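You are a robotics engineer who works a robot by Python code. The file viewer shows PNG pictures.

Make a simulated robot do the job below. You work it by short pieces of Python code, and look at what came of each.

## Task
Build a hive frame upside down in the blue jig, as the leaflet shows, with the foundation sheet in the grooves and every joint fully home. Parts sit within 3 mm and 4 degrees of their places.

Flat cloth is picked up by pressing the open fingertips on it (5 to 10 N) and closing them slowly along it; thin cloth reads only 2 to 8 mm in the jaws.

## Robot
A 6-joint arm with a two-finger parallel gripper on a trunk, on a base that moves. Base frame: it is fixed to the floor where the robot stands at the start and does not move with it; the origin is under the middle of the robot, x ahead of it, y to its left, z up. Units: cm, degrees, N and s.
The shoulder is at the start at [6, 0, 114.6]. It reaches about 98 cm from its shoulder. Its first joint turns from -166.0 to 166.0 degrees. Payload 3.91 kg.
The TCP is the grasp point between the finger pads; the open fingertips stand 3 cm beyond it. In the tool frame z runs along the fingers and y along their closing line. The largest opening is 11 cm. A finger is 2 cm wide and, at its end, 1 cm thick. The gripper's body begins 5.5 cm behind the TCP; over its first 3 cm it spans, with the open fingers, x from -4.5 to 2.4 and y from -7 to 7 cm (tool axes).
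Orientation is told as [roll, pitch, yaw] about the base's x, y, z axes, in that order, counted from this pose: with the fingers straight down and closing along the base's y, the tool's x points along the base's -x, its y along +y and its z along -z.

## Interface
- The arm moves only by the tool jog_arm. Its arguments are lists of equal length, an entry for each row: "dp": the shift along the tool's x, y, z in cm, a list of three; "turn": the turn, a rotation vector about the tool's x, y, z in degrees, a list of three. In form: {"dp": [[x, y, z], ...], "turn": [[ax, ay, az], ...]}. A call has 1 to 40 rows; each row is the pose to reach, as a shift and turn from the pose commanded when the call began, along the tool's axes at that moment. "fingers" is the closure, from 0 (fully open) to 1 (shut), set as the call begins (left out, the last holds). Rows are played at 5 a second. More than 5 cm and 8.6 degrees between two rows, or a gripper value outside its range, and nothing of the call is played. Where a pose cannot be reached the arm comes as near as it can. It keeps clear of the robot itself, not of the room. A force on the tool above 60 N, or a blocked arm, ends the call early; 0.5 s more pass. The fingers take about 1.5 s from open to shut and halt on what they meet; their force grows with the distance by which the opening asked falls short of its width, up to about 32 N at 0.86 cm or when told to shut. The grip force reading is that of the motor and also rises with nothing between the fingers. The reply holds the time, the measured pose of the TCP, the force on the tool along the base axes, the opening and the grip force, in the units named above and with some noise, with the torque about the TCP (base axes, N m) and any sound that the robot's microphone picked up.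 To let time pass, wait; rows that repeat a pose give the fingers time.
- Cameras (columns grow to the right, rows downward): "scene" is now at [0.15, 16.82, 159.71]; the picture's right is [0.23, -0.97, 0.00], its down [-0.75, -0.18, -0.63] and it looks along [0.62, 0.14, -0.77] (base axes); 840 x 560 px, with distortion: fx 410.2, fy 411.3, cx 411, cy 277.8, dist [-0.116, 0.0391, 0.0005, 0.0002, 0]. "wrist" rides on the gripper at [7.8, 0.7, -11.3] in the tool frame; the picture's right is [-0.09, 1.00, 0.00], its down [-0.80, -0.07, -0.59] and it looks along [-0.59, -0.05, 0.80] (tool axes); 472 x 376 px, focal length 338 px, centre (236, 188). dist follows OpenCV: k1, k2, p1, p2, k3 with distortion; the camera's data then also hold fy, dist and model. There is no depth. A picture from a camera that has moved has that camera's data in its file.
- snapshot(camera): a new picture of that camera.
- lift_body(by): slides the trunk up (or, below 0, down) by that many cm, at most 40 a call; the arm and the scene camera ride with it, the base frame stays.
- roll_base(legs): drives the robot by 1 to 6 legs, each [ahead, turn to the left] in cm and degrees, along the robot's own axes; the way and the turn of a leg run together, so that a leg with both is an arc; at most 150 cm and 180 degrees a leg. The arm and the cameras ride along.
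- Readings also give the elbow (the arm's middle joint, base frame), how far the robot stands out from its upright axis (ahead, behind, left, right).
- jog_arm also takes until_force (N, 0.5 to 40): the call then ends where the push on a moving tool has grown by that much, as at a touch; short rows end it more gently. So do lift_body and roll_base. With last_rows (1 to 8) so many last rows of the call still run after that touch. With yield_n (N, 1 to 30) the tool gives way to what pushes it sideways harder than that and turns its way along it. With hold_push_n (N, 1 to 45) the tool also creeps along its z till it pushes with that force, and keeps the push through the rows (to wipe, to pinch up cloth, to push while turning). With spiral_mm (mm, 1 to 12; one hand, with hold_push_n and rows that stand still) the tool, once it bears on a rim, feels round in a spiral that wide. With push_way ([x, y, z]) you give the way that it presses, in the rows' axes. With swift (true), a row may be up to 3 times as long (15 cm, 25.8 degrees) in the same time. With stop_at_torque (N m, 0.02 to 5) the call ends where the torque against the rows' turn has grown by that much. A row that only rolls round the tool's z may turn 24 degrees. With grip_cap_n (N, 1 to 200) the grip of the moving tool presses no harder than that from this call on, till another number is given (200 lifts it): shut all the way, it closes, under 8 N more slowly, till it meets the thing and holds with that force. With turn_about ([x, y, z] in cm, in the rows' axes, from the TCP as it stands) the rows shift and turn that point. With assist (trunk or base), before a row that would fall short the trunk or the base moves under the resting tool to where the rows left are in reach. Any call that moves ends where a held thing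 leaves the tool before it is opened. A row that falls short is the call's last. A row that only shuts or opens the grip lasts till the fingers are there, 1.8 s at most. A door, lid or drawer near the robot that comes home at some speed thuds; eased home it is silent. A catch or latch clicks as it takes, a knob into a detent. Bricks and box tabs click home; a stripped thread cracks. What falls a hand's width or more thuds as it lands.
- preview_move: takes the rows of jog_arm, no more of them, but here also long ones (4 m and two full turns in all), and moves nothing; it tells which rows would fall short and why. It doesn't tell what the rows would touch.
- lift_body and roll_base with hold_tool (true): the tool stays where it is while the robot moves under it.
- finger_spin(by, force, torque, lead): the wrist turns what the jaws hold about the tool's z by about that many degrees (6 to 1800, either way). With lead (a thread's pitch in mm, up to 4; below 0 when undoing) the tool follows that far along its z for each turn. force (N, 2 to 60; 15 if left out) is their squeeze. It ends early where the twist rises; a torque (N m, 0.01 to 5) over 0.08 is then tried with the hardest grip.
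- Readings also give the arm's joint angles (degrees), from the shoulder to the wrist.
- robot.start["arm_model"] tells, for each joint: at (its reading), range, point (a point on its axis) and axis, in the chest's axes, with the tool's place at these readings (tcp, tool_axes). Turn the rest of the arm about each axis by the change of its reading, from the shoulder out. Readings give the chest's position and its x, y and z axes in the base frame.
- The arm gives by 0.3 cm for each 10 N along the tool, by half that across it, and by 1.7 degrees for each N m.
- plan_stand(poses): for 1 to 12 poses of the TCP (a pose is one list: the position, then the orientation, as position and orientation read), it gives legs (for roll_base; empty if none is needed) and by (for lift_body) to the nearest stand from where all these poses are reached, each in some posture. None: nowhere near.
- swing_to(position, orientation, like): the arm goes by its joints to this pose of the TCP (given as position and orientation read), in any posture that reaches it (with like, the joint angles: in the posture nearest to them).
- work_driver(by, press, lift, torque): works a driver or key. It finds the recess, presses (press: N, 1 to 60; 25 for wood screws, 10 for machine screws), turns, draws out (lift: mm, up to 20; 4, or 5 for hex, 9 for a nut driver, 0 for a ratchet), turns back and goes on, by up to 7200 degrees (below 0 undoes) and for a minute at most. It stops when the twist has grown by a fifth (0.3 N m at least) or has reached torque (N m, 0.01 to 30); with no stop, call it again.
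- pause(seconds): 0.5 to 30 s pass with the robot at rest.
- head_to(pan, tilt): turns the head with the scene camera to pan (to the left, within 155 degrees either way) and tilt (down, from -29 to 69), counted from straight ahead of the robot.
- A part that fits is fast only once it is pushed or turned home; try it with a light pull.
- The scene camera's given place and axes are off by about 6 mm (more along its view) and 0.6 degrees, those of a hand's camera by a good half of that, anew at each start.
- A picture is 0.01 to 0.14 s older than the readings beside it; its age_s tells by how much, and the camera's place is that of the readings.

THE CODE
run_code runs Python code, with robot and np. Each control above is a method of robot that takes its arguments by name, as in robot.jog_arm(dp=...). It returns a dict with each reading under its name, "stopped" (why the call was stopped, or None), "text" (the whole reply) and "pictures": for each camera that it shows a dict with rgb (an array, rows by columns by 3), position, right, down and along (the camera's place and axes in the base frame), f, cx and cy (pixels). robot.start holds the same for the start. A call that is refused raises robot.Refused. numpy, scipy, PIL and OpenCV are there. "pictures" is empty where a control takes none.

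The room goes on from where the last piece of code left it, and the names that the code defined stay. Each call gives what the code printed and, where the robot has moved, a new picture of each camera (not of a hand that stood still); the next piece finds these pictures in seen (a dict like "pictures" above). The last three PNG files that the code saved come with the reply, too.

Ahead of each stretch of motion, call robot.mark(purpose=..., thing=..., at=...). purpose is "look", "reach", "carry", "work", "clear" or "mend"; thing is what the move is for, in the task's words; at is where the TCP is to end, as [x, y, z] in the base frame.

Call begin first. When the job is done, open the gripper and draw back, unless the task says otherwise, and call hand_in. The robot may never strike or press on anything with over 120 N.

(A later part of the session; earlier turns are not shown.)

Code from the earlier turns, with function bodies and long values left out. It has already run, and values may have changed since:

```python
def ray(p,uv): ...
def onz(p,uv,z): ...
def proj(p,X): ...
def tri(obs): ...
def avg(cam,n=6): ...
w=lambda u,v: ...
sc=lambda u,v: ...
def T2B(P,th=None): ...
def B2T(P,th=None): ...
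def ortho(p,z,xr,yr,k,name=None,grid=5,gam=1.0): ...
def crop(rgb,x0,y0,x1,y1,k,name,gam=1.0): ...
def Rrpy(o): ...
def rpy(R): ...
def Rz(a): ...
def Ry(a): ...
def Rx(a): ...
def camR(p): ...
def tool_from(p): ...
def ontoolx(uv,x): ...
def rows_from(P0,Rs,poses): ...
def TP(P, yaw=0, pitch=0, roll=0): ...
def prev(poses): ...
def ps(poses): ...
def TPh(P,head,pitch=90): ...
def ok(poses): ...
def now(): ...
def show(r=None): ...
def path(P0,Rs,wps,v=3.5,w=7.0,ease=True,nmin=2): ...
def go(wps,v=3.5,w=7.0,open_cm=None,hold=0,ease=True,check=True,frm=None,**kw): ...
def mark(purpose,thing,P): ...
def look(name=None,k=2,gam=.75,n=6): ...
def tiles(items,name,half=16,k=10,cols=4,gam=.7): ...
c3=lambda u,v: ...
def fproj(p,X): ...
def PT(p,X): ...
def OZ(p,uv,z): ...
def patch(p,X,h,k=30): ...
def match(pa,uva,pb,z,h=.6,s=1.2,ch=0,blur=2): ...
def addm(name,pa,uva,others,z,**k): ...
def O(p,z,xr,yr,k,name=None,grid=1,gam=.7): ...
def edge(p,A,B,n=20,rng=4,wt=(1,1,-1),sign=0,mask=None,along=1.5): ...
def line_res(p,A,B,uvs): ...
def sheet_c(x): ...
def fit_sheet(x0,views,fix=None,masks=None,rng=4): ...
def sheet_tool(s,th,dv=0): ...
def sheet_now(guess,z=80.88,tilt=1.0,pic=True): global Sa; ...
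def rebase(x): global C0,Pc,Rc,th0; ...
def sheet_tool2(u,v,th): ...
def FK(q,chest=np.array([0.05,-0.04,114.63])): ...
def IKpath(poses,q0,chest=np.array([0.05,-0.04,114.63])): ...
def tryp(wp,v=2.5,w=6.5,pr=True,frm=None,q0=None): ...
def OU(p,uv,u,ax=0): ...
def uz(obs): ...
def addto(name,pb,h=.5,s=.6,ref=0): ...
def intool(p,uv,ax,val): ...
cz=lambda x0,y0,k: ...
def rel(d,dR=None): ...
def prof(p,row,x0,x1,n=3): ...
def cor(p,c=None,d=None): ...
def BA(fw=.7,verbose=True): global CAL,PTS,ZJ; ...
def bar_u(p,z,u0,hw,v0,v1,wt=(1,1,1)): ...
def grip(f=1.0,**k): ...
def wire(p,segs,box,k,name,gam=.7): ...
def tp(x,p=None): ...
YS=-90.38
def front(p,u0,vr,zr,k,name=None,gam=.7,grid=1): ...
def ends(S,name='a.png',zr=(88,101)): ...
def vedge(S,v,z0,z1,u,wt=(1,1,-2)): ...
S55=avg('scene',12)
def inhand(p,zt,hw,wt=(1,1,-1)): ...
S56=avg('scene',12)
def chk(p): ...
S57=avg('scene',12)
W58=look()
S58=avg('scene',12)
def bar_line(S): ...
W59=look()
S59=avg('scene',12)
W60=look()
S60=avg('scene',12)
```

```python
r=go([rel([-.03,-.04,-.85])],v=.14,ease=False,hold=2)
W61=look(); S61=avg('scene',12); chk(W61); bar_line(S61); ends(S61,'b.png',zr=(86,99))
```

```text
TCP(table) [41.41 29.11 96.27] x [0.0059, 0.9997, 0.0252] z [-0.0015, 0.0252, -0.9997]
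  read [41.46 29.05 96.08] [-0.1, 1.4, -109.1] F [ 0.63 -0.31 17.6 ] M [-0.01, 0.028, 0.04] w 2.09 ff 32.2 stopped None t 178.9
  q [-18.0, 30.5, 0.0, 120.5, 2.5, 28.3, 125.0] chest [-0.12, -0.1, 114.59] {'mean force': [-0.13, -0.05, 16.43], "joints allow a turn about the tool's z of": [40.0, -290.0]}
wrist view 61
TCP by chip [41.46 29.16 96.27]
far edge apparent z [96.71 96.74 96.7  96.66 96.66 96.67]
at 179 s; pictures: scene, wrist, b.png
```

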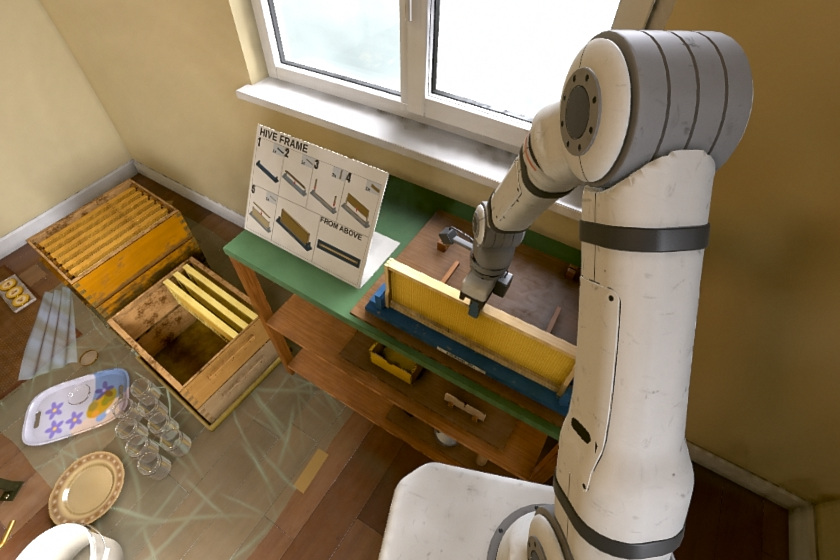

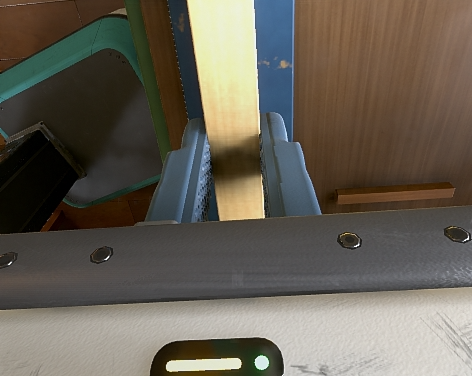

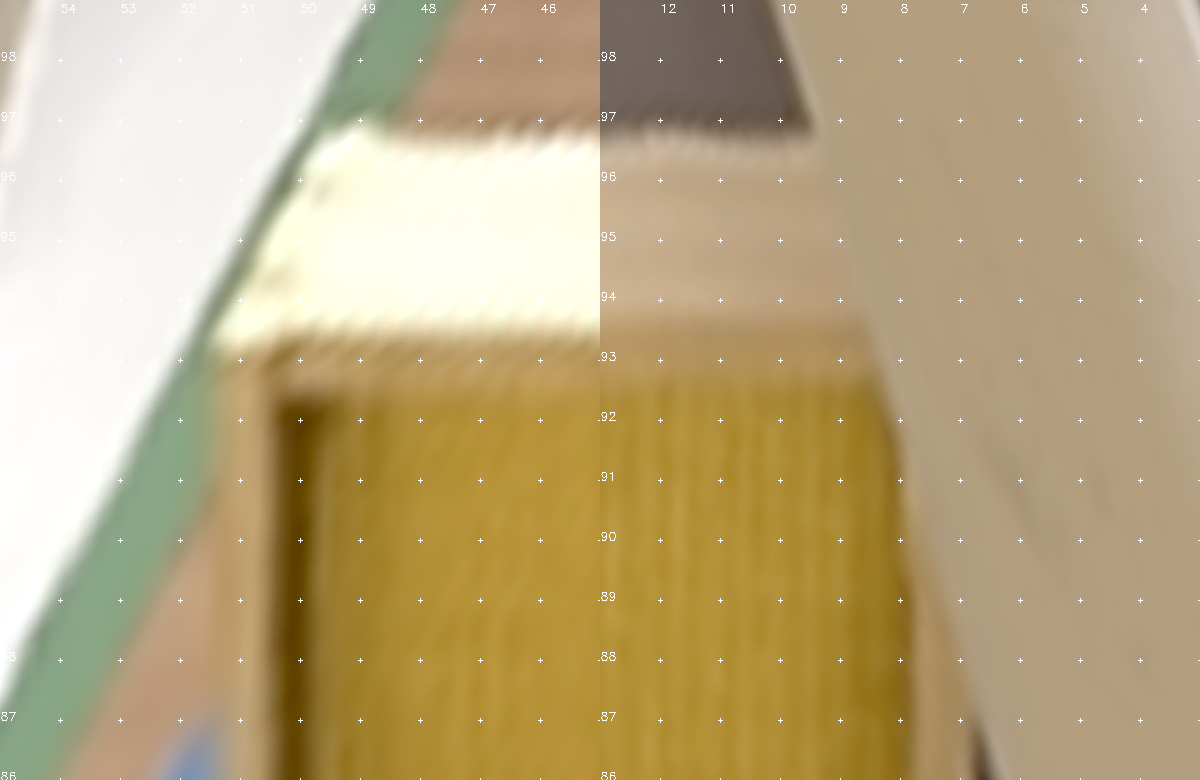

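```python
mark('clear','bottom bar',[46,0,108])
r=go([rel([-.02,0,.45])],v=.22,ease=False)
r=grip(1-7/11)
r=go([TP([41.5,29,101.5],YS),TP([43,24,103.5],YS),TP([43.2,12.5,104],YS)],v=3); W62=look('a.png',3)
r=go([TP([46,0,108],YS)],v=3)
S63=avg('scene',14); ends(S63,'b.png',zr=(78,98)); bar_line(S63); crop(S63['rgb'],350,200,650,450,4,'c.png',.8)
```

```text
TCP(table) [41.37 29.08 96.22] x [0.0082, 0.9997, 0.0243] z [-0.0027, 0.0243, -0.9997]
  read [41.46 29.1  96.16] [-0.1, 1.4, -109.1] F [0.03 0.85 5.8 ] M [0.089, -0.044, 0.03] w 2.09 ff 31.8 stopped None t 179.7
  q [-18.0, 30.3, 0.0, 120.8, 2.5, 28.2, 125.0] chest [0.01, -0.05, 114.54] {"joints allow a turn about the tool's z of": [40.0, -290.0]}
TCP(table) [41.39 29.22 96.22] x [0.0056, 0.9997, 0.0251] z [-0.0051, 0.0251, -0.9997]
  read [41.38 29.14 96.02] [-0.2, 1.4, -109.1] F [ 0.34  0.54 -0.1 ] M [0.013, -0.038, 0.02] w 7.02 ff 0.1 stopped None t 181.1
  q [-18.0, 30.3, 0.0, 120.7, 2.7, 28.3, 124.8] chest [0.06, -0.03, 114.55] {'mean force': [0.06, -0.14, 0.1], "joints allow a turn about the tool's z of": [40.0, -290.0]}
TCP(table) [ 43.19  12.31 103.72] x [0.0074, 1.0, -0.002] z [0.0, -0.002, -1.0]
  read [ 43.28  12.27 103.8 ] [0.1, -0.1, -109.2] F [-0.35  0.41  0.4 ] M [-0.013, -0.025, -0.01] w 7.02 ff 0.1 stopped None t 183.7
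  q [3.3, 15.4, 0.0, 129.0, -0.2, 35.5, 106.1] chest [0.04, -0.04, 114.55] {"joints allow a turn about the tool's z of": [60.0, -280.0]}
wrist view 62
TCP(table) [ 46.06   0.11 108.12] x [0.0068, 1.0, -0.0024] z [0.0015, -0.0024, -1.0]
  read [ 46.1    0.1  108.19] [0.1, -0.1, -109.2] F [ 0.92  0.1  -0.3 ] M [0.028, 0.041, -0.05] w 7.02 ff 0.0 stopped None t 185.5
  q [21.3, 12.2, 0.0, 124.3, -0.1, 43.4, 87.9] chest [0.04, -0.04, 114.55] {"joints allow a turn about the tool's z of": [80.0, -260.0]}
far edge apparent z [96.72 96.69 96.67 96.6  96.59 96.6 ]
at 186 s; pictures: scene, wrist, a.png, b.png, c.png
```

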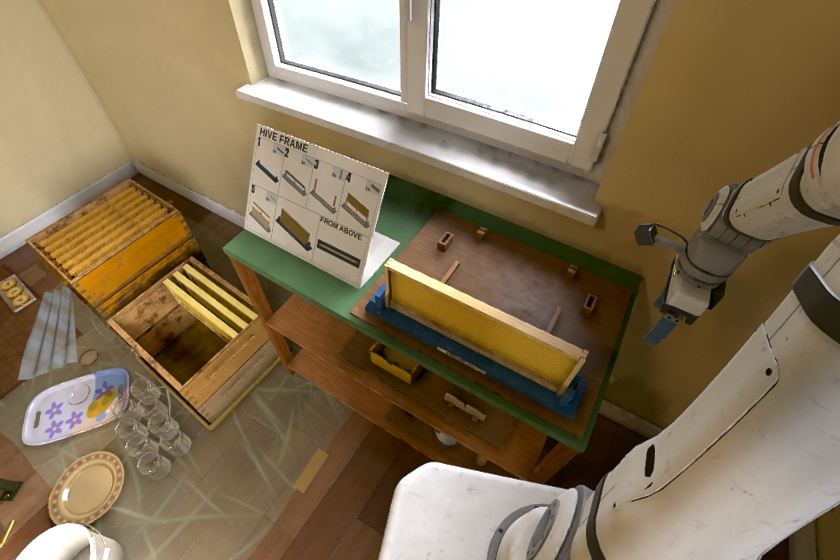

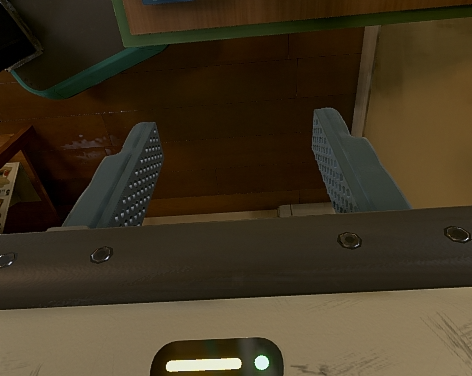

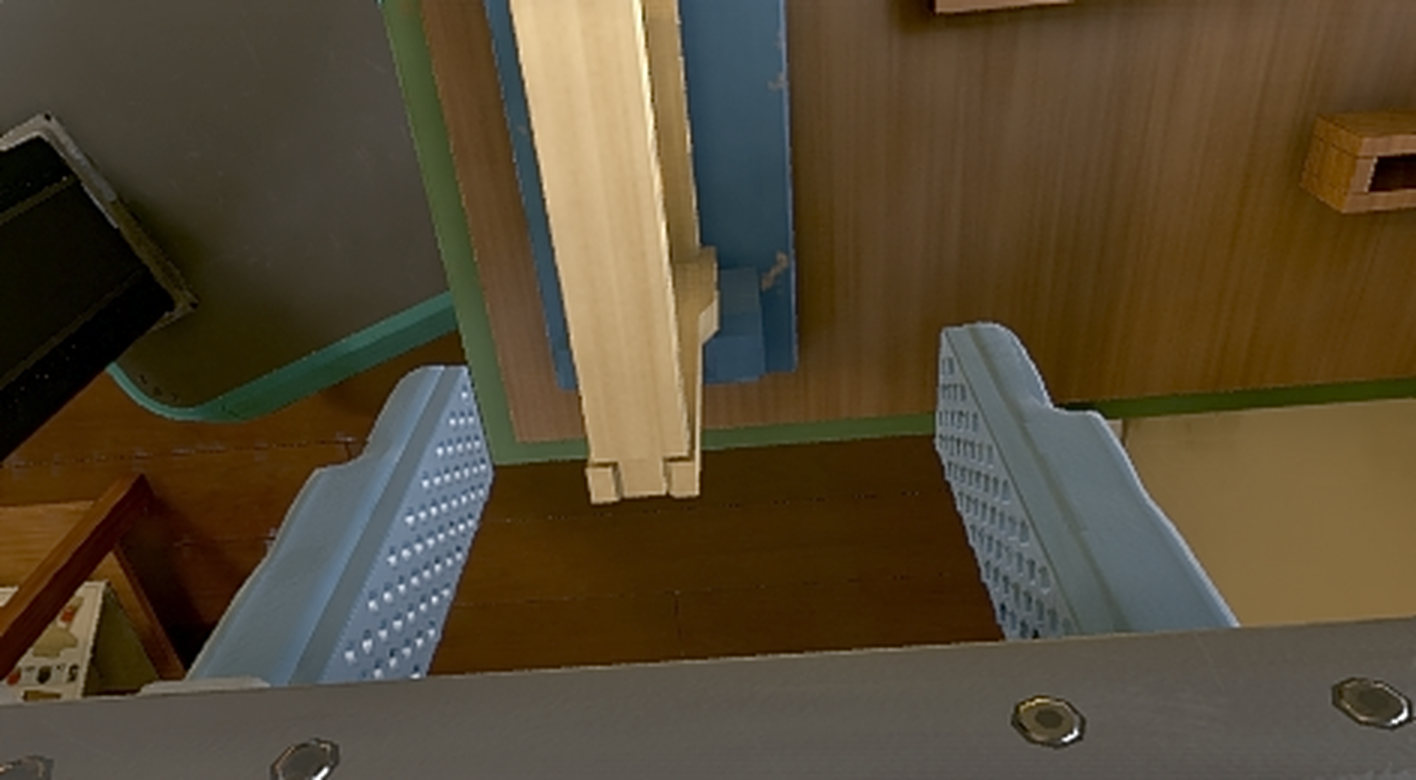

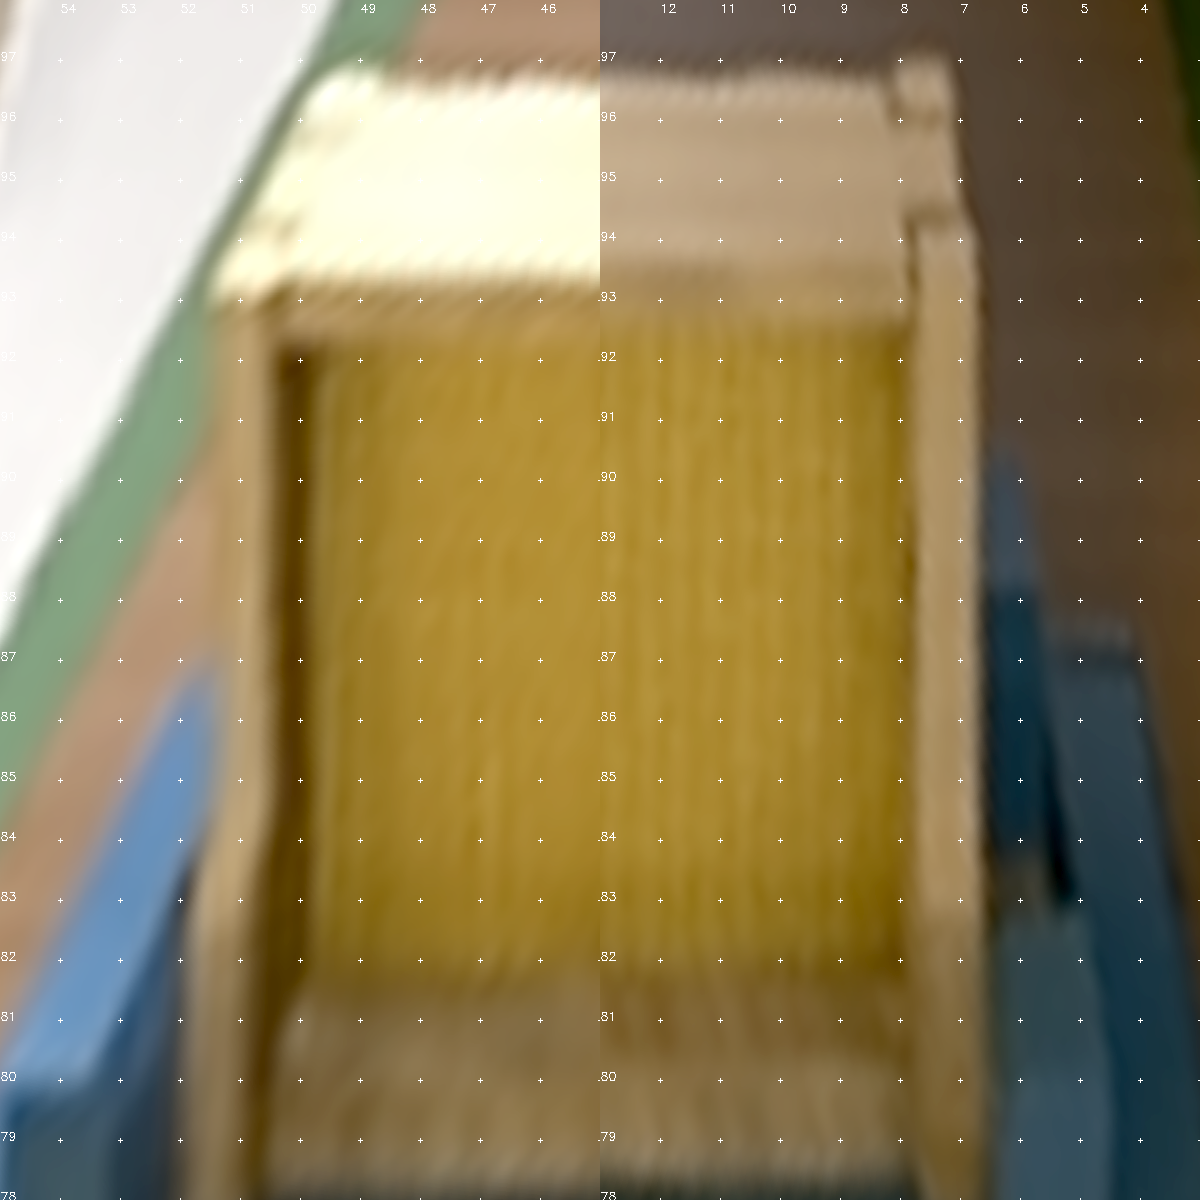

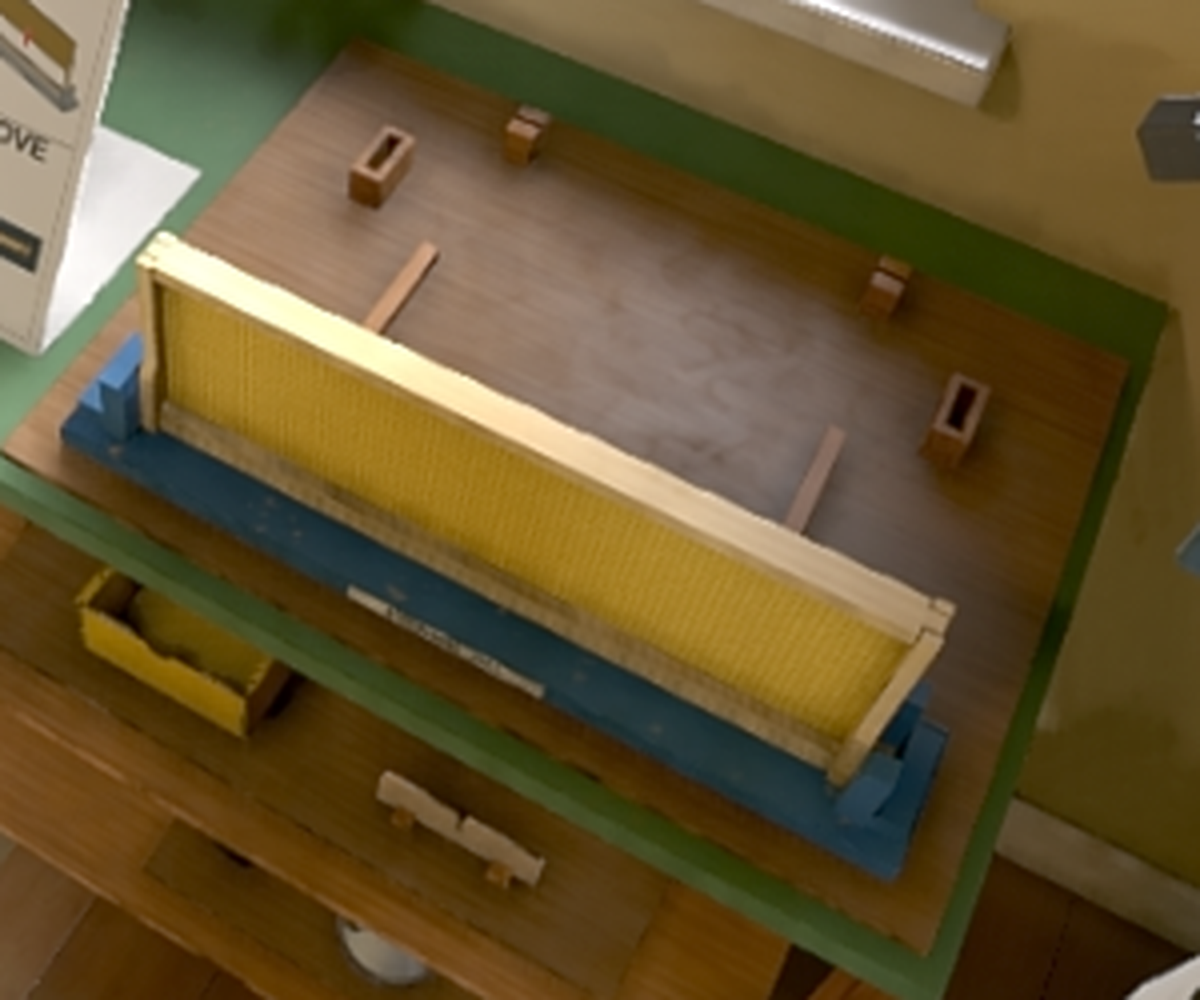

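Request:
hand_in()

```text
Handed in.
```

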